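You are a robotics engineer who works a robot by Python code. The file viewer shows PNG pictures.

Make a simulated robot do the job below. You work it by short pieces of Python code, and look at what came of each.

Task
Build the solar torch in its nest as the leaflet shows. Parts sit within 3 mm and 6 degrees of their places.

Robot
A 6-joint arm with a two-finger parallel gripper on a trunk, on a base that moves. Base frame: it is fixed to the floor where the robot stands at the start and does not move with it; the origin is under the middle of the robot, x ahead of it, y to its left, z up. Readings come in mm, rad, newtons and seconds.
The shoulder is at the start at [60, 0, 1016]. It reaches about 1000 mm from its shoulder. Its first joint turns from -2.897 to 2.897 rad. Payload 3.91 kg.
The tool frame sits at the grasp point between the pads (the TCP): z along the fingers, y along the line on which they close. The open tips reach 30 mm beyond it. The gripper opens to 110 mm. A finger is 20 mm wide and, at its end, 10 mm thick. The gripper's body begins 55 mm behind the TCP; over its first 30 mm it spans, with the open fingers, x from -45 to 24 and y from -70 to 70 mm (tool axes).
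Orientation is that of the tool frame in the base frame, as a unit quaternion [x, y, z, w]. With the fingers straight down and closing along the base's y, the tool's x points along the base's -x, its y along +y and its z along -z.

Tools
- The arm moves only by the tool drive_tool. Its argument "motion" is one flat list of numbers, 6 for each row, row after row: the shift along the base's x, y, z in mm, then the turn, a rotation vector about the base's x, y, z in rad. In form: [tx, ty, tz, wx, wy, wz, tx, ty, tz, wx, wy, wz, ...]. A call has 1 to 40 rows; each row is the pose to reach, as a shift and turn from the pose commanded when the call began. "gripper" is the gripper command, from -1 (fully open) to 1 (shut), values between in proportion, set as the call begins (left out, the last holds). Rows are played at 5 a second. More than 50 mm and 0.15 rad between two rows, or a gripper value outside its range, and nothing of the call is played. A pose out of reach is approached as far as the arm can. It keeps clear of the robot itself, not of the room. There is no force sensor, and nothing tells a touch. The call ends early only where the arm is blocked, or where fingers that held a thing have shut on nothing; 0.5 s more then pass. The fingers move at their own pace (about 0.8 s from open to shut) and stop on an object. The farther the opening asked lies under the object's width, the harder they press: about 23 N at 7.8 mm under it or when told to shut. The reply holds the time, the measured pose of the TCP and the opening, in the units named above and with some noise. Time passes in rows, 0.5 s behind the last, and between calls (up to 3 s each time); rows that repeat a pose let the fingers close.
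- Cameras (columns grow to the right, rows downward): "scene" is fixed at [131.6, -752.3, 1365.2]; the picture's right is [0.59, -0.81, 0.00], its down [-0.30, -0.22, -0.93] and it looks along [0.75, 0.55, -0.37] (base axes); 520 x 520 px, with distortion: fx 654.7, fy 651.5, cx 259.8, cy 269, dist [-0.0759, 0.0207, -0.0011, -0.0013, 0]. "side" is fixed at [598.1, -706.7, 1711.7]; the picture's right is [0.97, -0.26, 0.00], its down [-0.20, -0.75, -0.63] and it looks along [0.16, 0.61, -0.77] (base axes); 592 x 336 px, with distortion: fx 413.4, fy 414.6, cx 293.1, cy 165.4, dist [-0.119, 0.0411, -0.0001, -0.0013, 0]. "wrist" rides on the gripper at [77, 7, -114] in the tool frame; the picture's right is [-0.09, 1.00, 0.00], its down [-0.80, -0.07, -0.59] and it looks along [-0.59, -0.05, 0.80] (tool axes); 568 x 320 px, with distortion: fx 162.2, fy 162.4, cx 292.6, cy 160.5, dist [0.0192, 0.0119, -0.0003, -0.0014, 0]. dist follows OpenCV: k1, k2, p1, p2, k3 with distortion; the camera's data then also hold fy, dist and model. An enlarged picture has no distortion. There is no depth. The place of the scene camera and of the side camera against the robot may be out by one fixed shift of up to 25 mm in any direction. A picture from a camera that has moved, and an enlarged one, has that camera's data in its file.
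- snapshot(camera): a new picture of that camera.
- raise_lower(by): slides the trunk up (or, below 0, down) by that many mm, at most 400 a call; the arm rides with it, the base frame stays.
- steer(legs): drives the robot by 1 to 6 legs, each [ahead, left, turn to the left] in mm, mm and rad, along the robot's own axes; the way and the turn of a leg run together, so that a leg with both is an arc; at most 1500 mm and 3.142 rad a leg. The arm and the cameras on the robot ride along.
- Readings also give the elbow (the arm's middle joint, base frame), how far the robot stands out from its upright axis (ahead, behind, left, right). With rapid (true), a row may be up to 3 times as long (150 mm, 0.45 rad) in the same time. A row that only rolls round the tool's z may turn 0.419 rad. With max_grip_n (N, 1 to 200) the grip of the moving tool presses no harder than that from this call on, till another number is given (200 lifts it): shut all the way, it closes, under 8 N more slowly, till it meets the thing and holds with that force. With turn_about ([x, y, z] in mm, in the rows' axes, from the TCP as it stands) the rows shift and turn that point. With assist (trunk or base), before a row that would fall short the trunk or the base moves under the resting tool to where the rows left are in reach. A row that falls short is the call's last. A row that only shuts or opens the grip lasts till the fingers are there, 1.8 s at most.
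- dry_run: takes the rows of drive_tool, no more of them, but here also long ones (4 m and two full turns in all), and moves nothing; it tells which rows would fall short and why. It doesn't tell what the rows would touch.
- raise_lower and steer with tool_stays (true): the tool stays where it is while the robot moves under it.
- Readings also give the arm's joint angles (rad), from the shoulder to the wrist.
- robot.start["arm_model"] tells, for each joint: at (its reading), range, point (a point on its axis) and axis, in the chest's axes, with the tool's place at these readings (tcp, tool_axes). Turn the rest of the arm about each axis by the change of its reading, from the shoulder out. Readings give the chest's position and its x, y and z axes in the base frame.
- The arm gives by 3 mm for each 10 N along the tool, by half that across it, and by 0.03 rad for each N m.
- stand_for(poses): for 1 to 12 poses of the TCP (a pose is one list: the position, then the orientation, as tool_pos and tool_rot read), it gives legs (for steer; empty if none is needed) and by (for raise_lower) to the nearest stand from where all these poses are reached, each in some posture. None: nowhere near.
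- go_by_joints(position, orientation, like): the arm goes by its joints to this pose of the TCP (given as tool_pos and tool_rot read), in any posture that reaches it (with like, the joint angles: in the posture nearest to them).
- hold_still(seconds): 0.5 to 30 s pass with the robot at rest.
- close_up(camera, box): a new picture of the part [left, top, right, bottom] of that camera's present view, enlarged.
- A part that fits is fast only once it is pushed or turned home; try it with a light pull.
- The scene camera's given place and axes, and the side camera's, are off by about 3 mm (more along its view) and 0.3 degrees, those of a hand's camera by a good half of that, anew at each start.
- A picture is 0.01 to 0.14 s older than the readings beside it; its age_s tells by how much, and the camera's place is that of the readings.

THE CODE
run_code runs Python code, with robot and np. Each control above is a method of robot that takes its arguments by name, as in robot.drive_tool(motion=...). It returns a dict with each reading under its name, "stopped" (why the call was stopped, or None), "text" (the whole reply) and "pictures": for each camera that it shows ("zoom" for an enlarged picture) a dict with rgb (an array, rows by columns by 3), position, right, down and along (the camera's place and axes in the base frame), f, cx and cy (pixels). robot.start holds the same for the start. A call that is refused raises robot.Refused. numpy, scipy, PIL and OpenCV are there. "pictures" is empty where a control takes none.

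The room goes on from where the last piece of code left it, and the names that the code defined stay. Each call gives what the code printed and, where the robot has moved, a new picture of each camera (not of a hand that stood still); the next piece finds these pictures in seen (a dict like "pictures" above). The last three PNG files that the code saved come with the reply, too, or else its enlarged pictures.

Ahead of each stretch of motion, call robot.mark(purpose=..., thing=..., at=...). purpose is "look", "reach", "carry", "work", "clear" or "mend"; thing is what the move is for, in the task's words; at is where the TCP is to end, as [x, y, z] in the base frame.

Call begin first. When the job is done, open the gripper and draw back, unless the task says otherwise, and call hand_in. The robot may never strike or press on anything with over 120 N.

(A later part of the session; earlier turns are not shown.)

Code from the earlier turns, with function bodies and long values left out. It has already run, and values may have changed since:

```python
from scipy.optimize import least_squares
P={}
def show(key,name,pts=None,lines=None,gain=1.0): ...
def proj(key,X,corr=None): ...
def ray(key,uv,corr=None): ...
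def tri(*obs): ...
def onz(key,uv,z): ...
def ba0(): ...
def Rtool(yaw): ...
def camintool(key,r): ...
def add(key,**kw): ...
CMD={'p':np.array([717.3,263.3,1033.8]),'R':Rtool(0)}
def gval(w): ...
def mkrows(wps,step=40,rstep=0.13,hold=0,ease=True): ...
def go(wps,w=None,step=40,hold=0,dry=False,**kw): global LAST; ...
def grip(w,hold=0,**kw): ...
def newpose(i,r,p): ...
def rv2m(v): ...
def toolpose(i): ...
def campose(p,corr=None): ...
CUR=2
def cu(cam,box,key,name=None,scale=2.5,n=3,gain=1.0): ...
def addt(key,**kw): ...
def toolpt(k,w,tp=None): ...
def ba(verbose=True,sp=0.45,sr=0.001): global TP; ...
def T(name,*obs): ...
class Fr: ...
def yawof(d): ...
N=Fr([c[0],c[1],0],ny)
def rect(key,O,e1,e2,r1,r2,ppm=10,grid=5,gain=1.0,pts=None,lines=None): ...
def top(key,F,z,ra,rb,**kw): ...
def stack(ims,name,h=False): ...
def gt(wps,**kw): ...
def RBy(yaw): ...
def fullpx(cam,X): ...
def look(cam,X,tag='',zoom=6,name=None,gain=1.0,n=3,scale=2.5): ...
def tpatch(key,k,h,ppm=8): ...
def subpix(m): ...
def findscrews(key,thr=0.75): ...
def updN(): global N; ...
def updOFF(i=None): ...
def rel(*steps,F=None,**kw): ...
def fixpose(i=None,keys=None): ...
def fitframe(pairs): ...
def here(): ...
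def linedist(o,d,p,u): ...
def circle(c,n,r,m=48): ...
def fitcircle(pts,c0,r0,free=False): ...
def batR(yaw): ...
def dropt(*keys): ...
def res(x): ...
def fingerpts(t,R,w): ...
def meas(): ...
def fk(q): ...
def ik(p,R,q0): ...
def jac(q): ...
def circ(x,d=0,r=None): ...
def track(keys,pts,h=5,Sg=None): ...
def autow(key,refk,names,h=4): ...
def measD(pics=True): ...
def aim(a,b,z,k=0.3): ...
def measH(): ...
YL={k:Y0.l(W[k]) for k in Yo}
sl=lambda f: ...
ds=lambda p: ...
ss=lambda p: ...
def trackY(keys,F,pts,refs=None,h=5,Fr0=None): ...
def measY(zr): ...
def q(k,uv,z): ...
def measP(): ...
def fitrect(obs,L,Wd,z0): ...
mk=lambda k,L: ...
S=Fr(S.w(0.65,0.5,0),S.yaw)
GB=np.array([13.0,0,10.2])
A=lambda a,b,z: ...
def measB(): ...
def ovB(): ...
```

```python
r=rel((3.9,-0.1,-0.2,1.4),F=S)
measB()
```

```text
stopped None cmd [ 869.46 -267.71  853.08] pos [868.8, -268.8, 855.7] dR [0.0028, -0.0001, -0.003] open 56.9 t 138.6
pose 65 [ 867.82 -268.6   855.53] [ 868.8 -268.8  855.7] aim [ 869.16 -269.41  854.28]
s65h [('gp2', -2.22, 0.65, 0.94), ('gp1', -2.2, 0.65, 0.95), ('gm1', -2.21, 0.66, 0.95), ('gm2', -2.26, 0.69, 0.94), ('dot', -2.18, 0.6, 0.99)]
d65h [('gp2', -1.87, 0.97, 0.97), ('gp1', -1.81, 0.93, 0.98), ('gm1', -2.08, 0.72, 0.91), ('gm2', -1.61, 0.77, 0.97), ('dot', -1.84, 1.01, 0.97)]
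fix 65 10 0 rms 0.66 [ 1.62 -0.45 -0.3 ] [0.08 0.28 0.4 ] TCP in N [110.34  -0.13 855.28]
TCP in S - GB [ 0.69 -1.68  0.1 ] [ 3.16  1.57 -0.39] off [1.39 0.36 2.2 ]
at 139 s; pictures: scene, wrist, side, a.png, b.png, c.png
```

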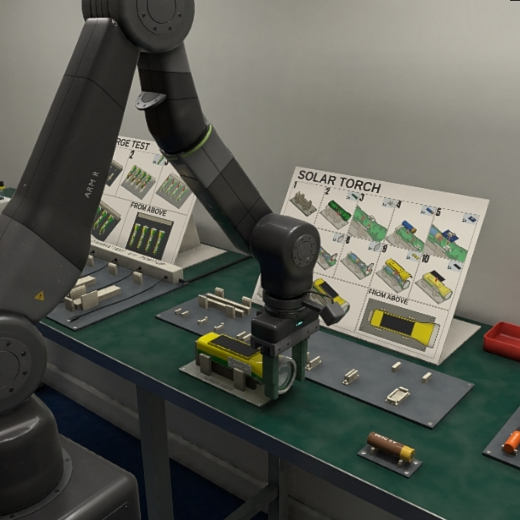

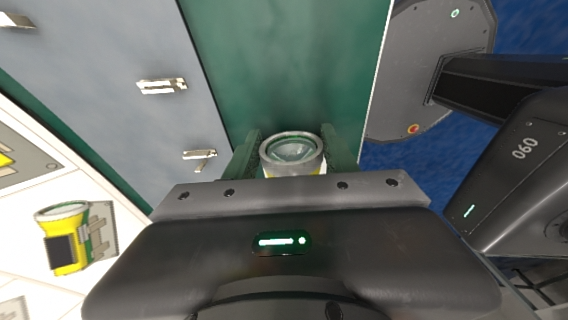

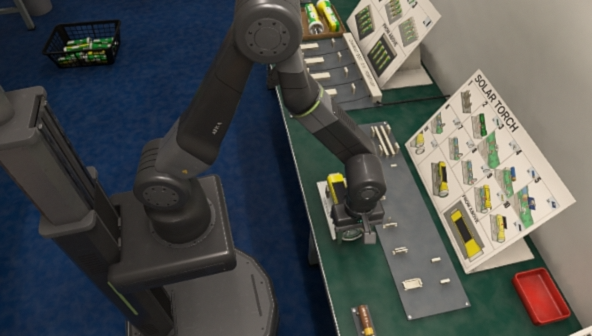

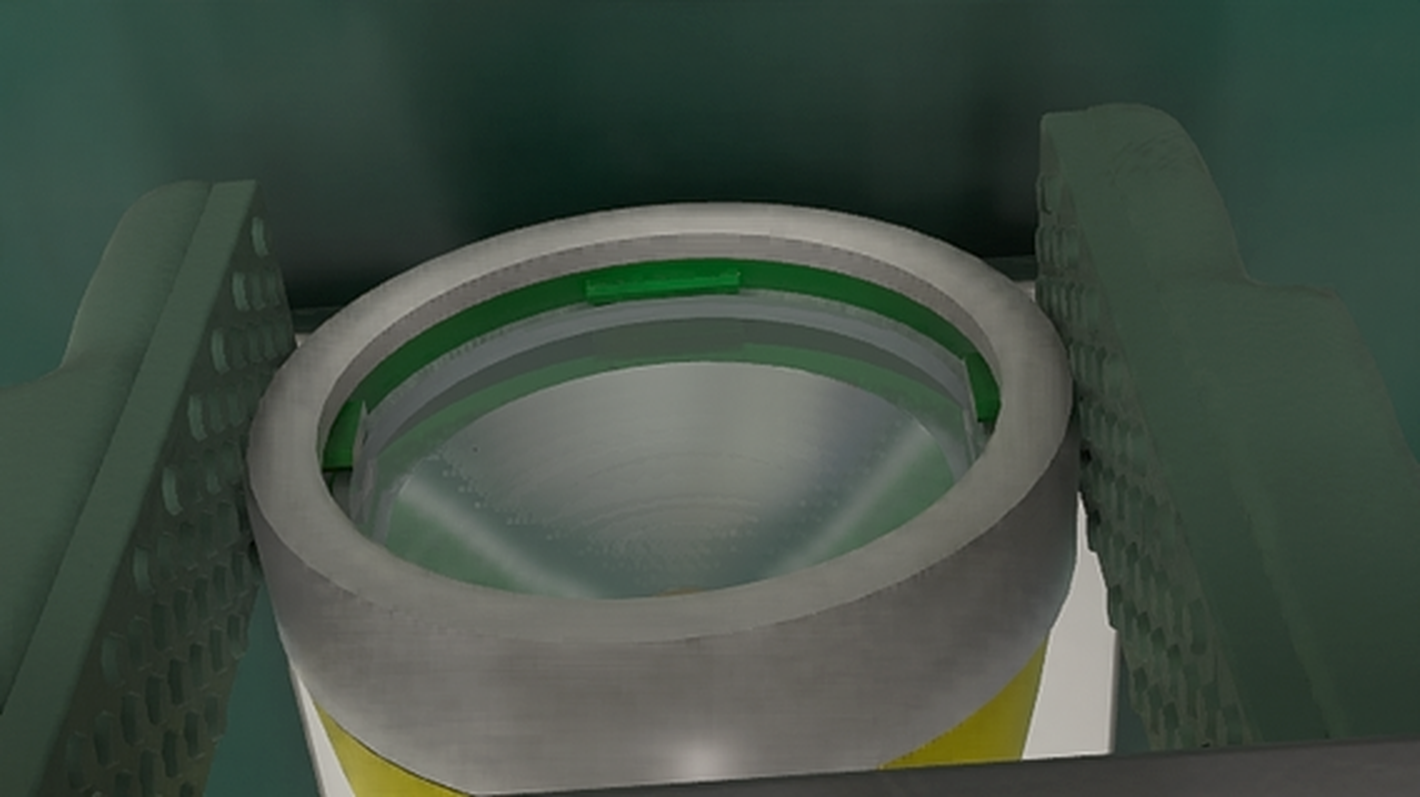

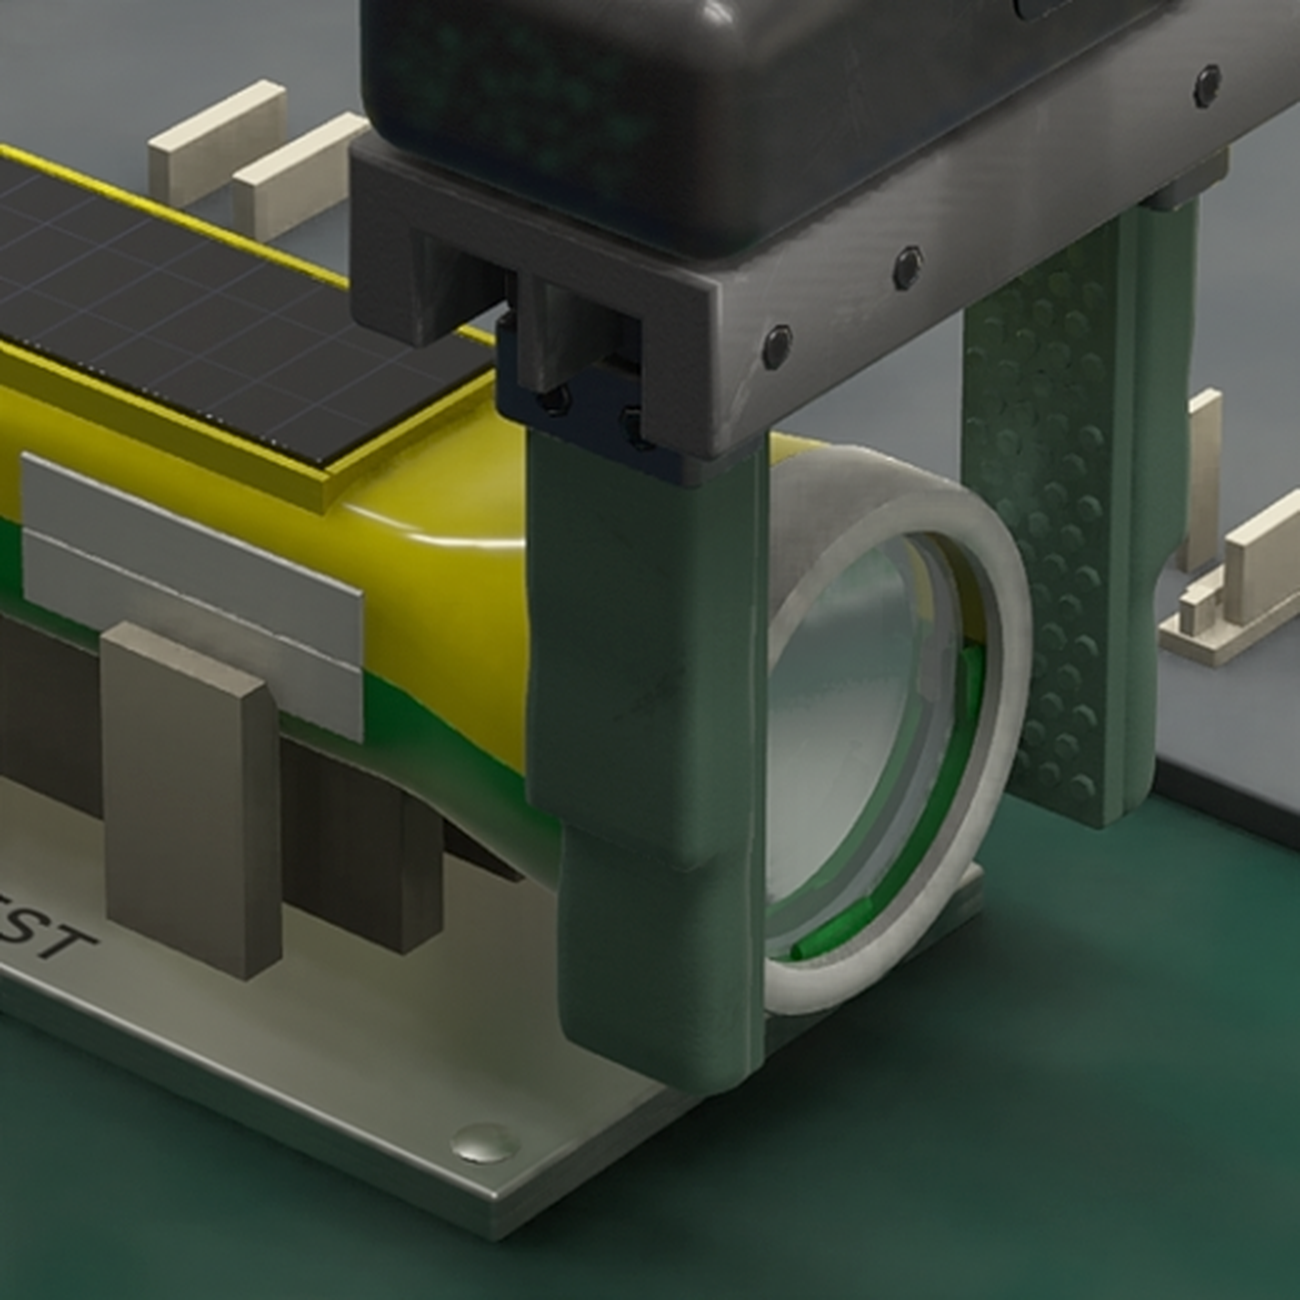

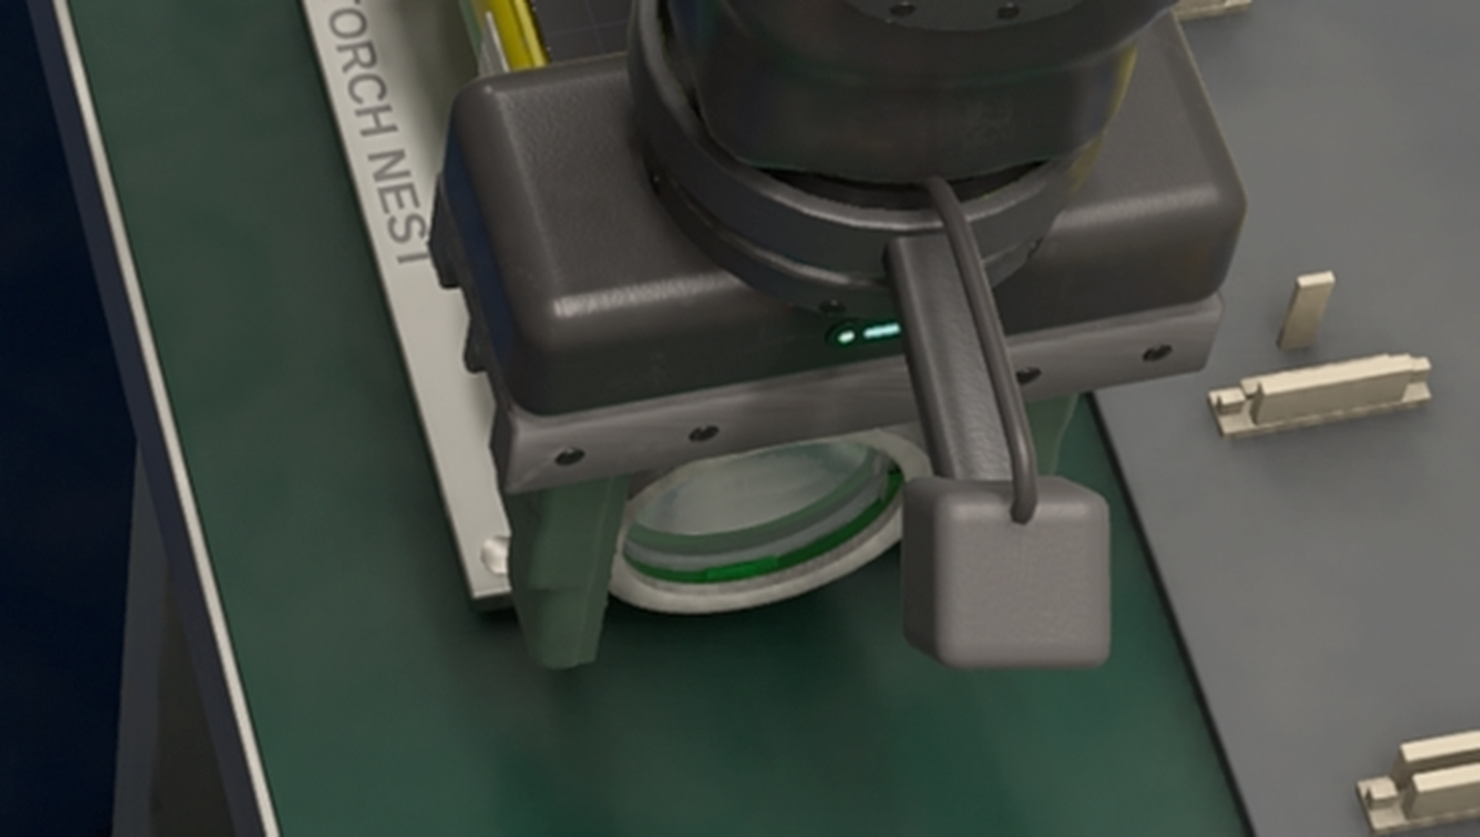

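```python
cu('wrist',[255,150,305,178],'w%d_l'%CUR,'a.png',gain=1.6,n=5)
cu('wrist',[262,125,322,159],'w%d_m'%CUR,'b.png',gain=1.6,n=5)
cu('scene',[290,270,377,357],'leafF','c.png',n=4)
t,R=toolpose(CUR)
def edge(k,pts):
    i=P[k]['pose']; t,R=toolpose(i); c0=t+R@np.array([-GB[0],0,GB[2]]); nb=R[:,0]
    def res(x):
        out=[]
        for uv in pts:
            o,d=ray(k,np.array(uv,float)); c=c0+nb*x[0]; X=o+d*np.dot(c-o,nb)/np.dot(d,nb); out.append(np.linalg.norm(X-c-R[:,1]*x[2])-x[1])
        return out
    s=least_squares(res,[5,25,0]); return s.x,np.abs(s.fun).max().round(2)
print('lip rear',edge('w62_a',[(700,257),(560,272),(440,317),(360,380),(850,269),(940,307),(990,360)]))
print('rear inner',edge('w62_a',[(720,357),(580,373),(470,411),(385,462),(860,373),(960,412)]))
print('rear outer',edge('w62_a',[(290,670),(340,730),(420,778),(900,762),(1000,695),(1060,615)]))
print('collar tip inner 63',edge('w63_a',[(700,330),(560,350),(440,405),(370,465),(850,350),(960,402)]))
print('refl 63',edge('w63_a',[(700,429),(560,455),(470,503),(425,548),(830,447),(910,485)]))
print('refl 65',edge('w65_a',[(700,362),(560,383),(450,433),(400,478),(830,378),(910,413)]))
```

```text
lip rear (array([11.02, 24.02,  0.25]), np.float64(0.47))
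rear inner (array([-0.57, 27.68,  0.15]), np.float64(0.07))
rear outer (array([-0.13, 28.98,  0.07]), np.float64(0.17))
collar tip inner 63 (array([ 4.18, 23.89,  0.23]), np.float64(0.3))
refl 63 (array([-3.3 , 20.73,  0.16]), np.float64(0.15))
refl 65 (array([ 2.36, 22.03, -0.17]), np.float64(0.06))
at 139 s; pictures: a.png, b.png, c.png
```

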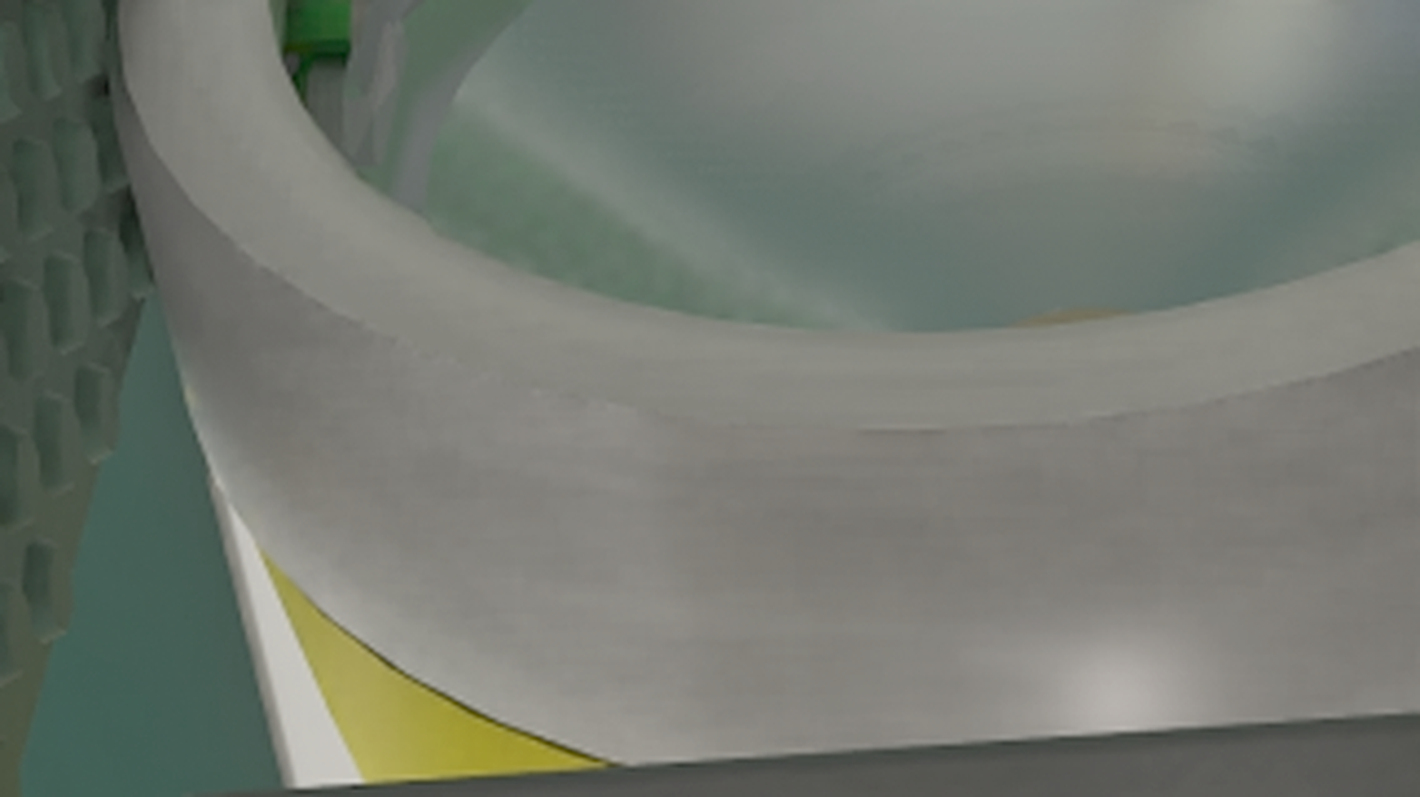

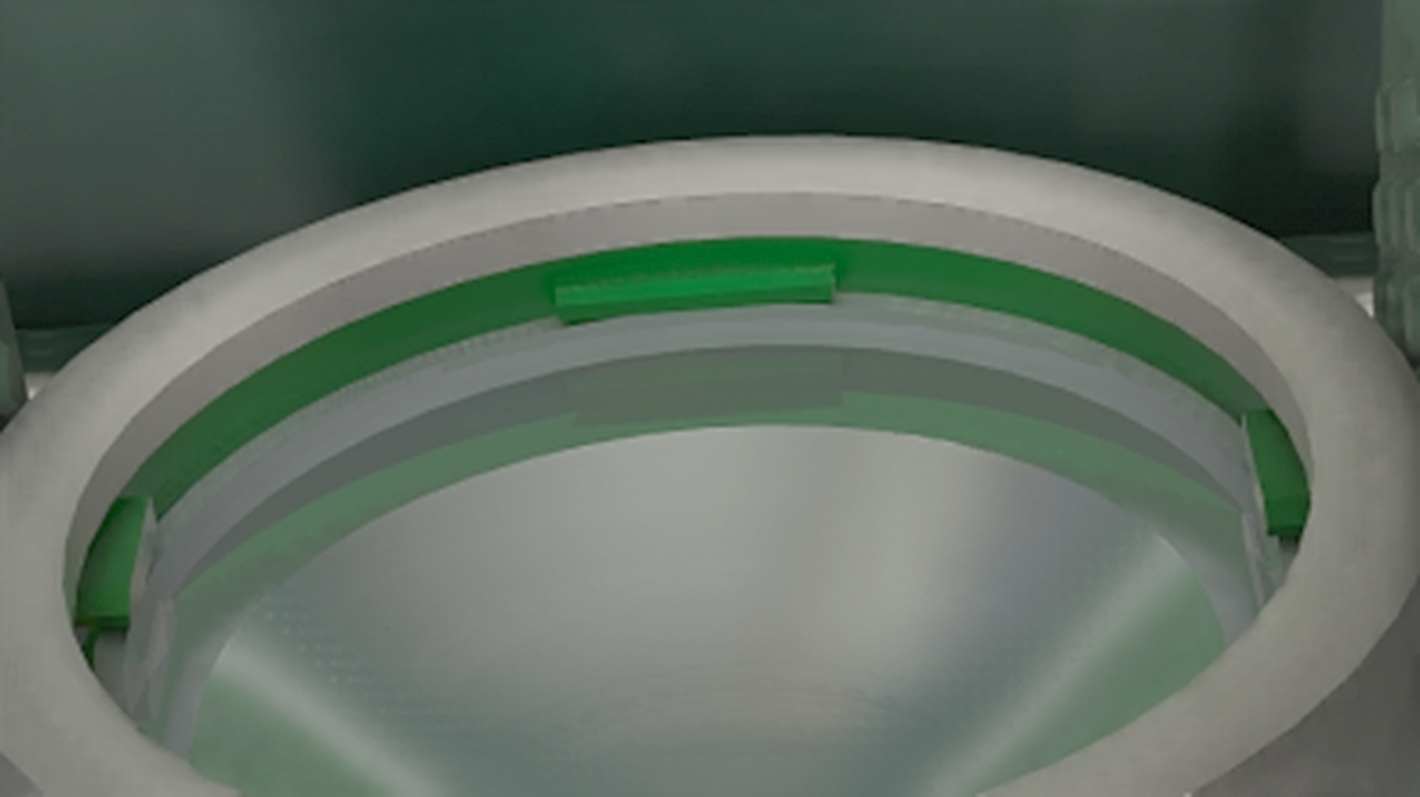

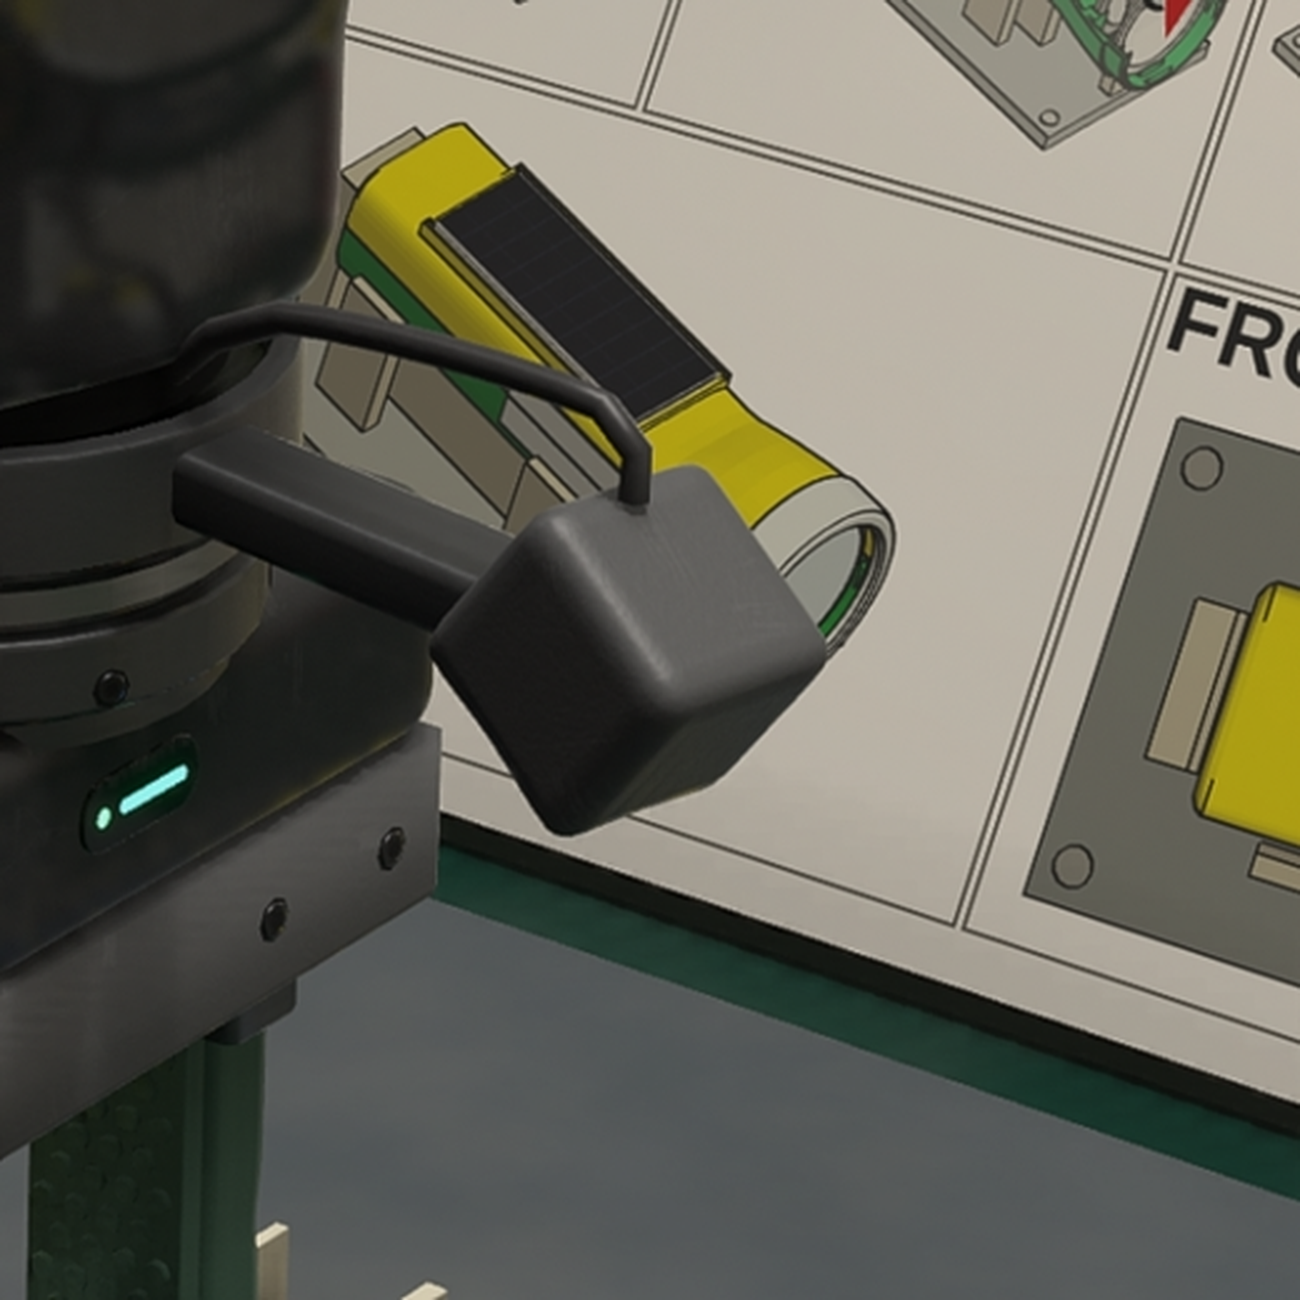

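```python
robot.mark(purpose='clear',thing='solar torch',at=(CMD['p']+S.R@[45,0,120]).tolist())
r=grip(80)
r=rel((12,0,18,12),(45,0,120,32),F=S,w=110)
here()
look('scene',S.w(-30,0,0),'y',name='a.png',gain=1.2); look('scene',S.w(-115,0,0),'t',name='b.png',gain=1.2)
look('wrist',S.w(-50,0,10),'y',zoom=4,name='c.png')
```

```text
stopped None cmd [ 869.46 -267.71  853.08] pos [869.1, -270.5, 854.3] dR [0.0, 0.0, -0.0016] open 80.1 t 139.4
stopped None cmd [ 866.93 -312.63  973.08] pos [867.6, -314.3, 974.8] dR [0.0, 0.0, -0.0016] open 109.7 t 141.2
pose 66 [ 866.78 -314.55  974.96] [ 867.6 -314.3  974.8] aim [ 866.63 -314.33  974.28]
at 141 s; pictures: scene, wrist, side, a.png, b.png, c.png
```

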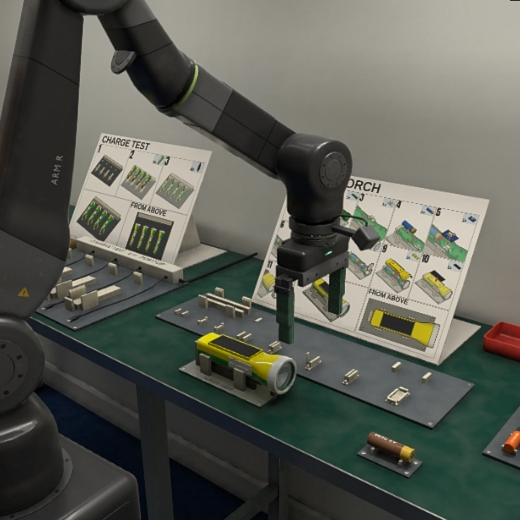

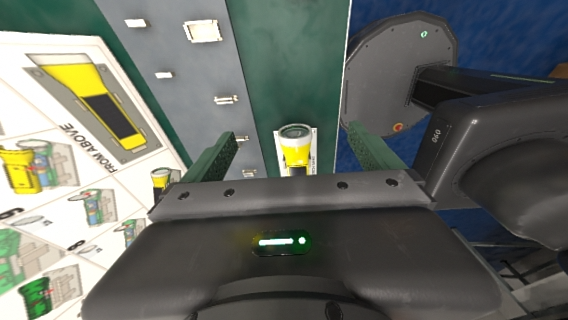

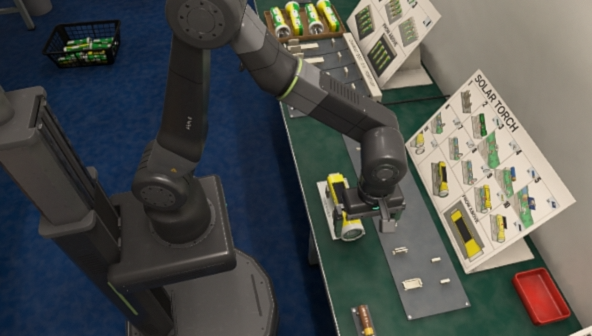

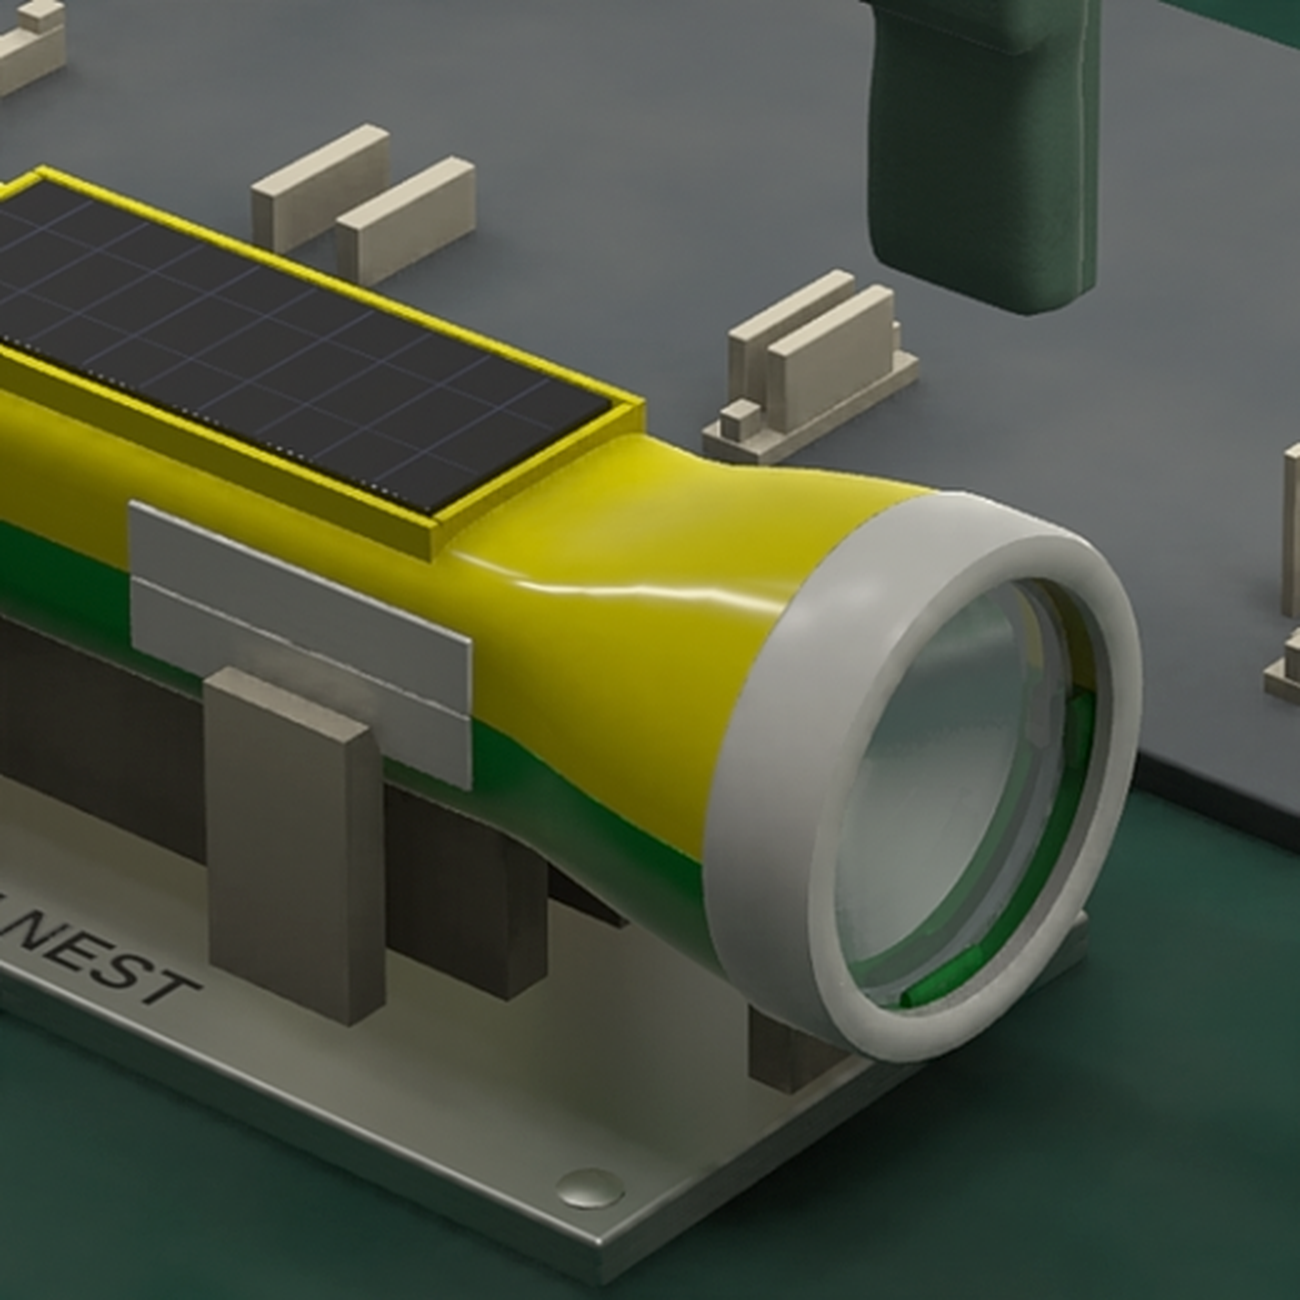

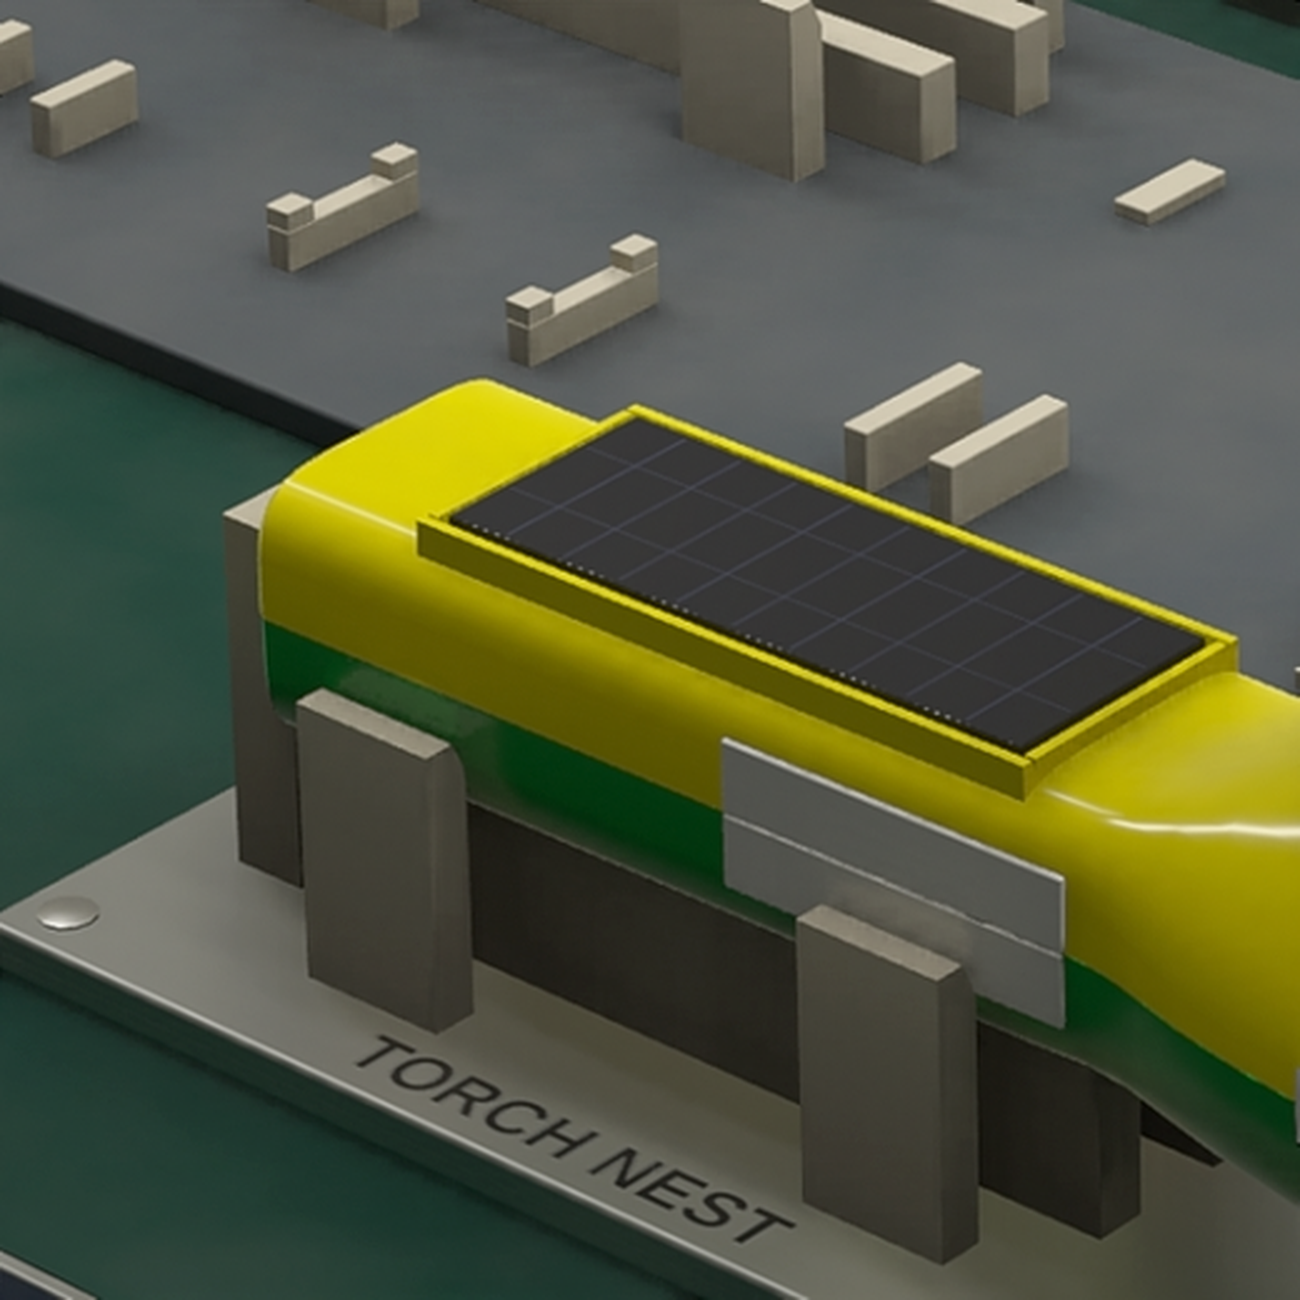

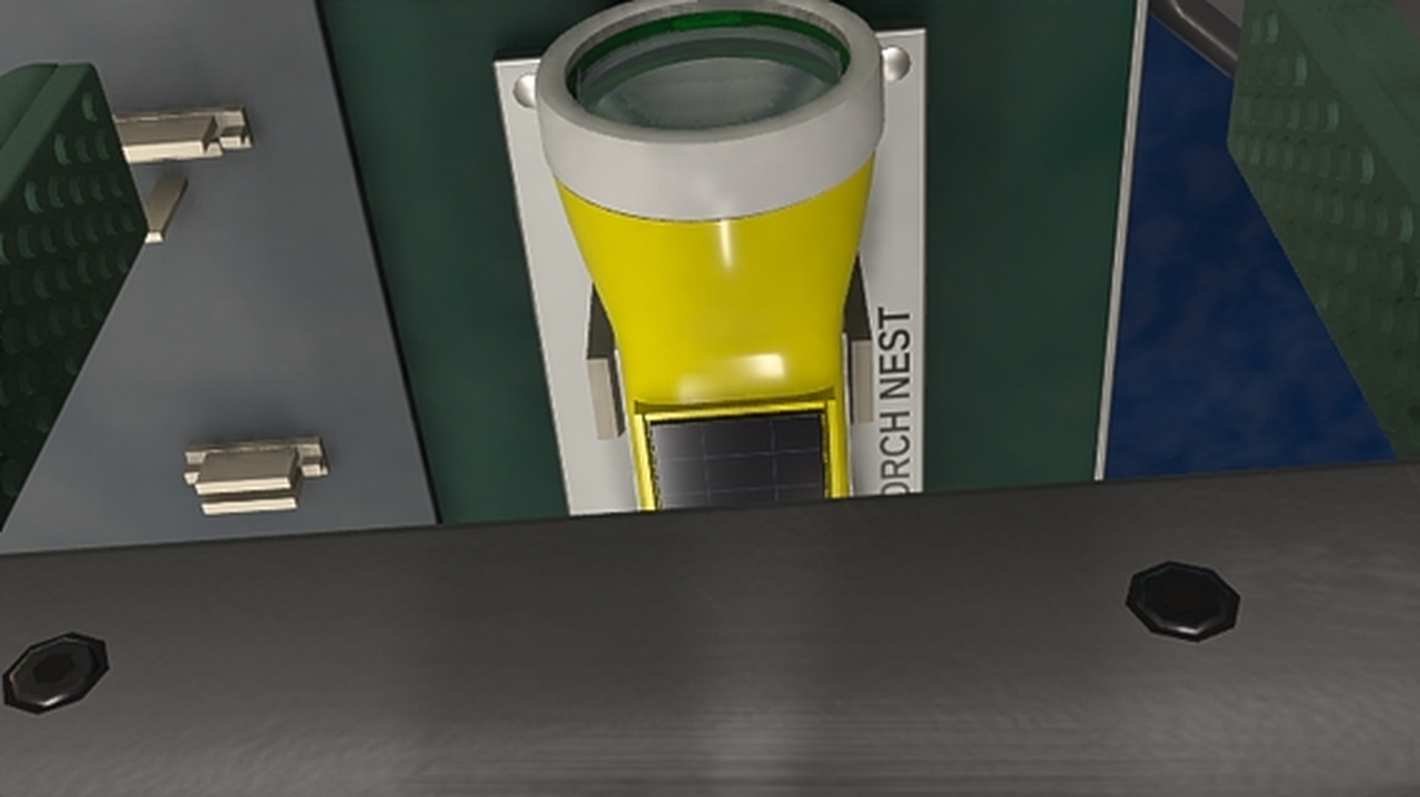

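```python
z=S.o[2]+19.0
prs=[(YL[k],onz('s66t',np.array(uv,float),z)) for k,uv in [('yrn',(417,521)),('yfn',(1025,762)),('yff',(1239,639)),('yrf',(637,404))]]
Ff=fitframe(prs); print('tail',N.l(Ff.w(-157.7,0,0)),'head',N.l(Ff.w(11.5,0,0)))
```

```text
frame in N [ 96.48  -0.36 845.03] 0.5984095502312896 res 0.7432349434803882
tail [-61.21  -2.01 845.03] head [107.98  -0.24 845.03]
at 141 s; pictures: none, as the robot has not moved
```

Request:
hand_in()

```text
Handed in.
```

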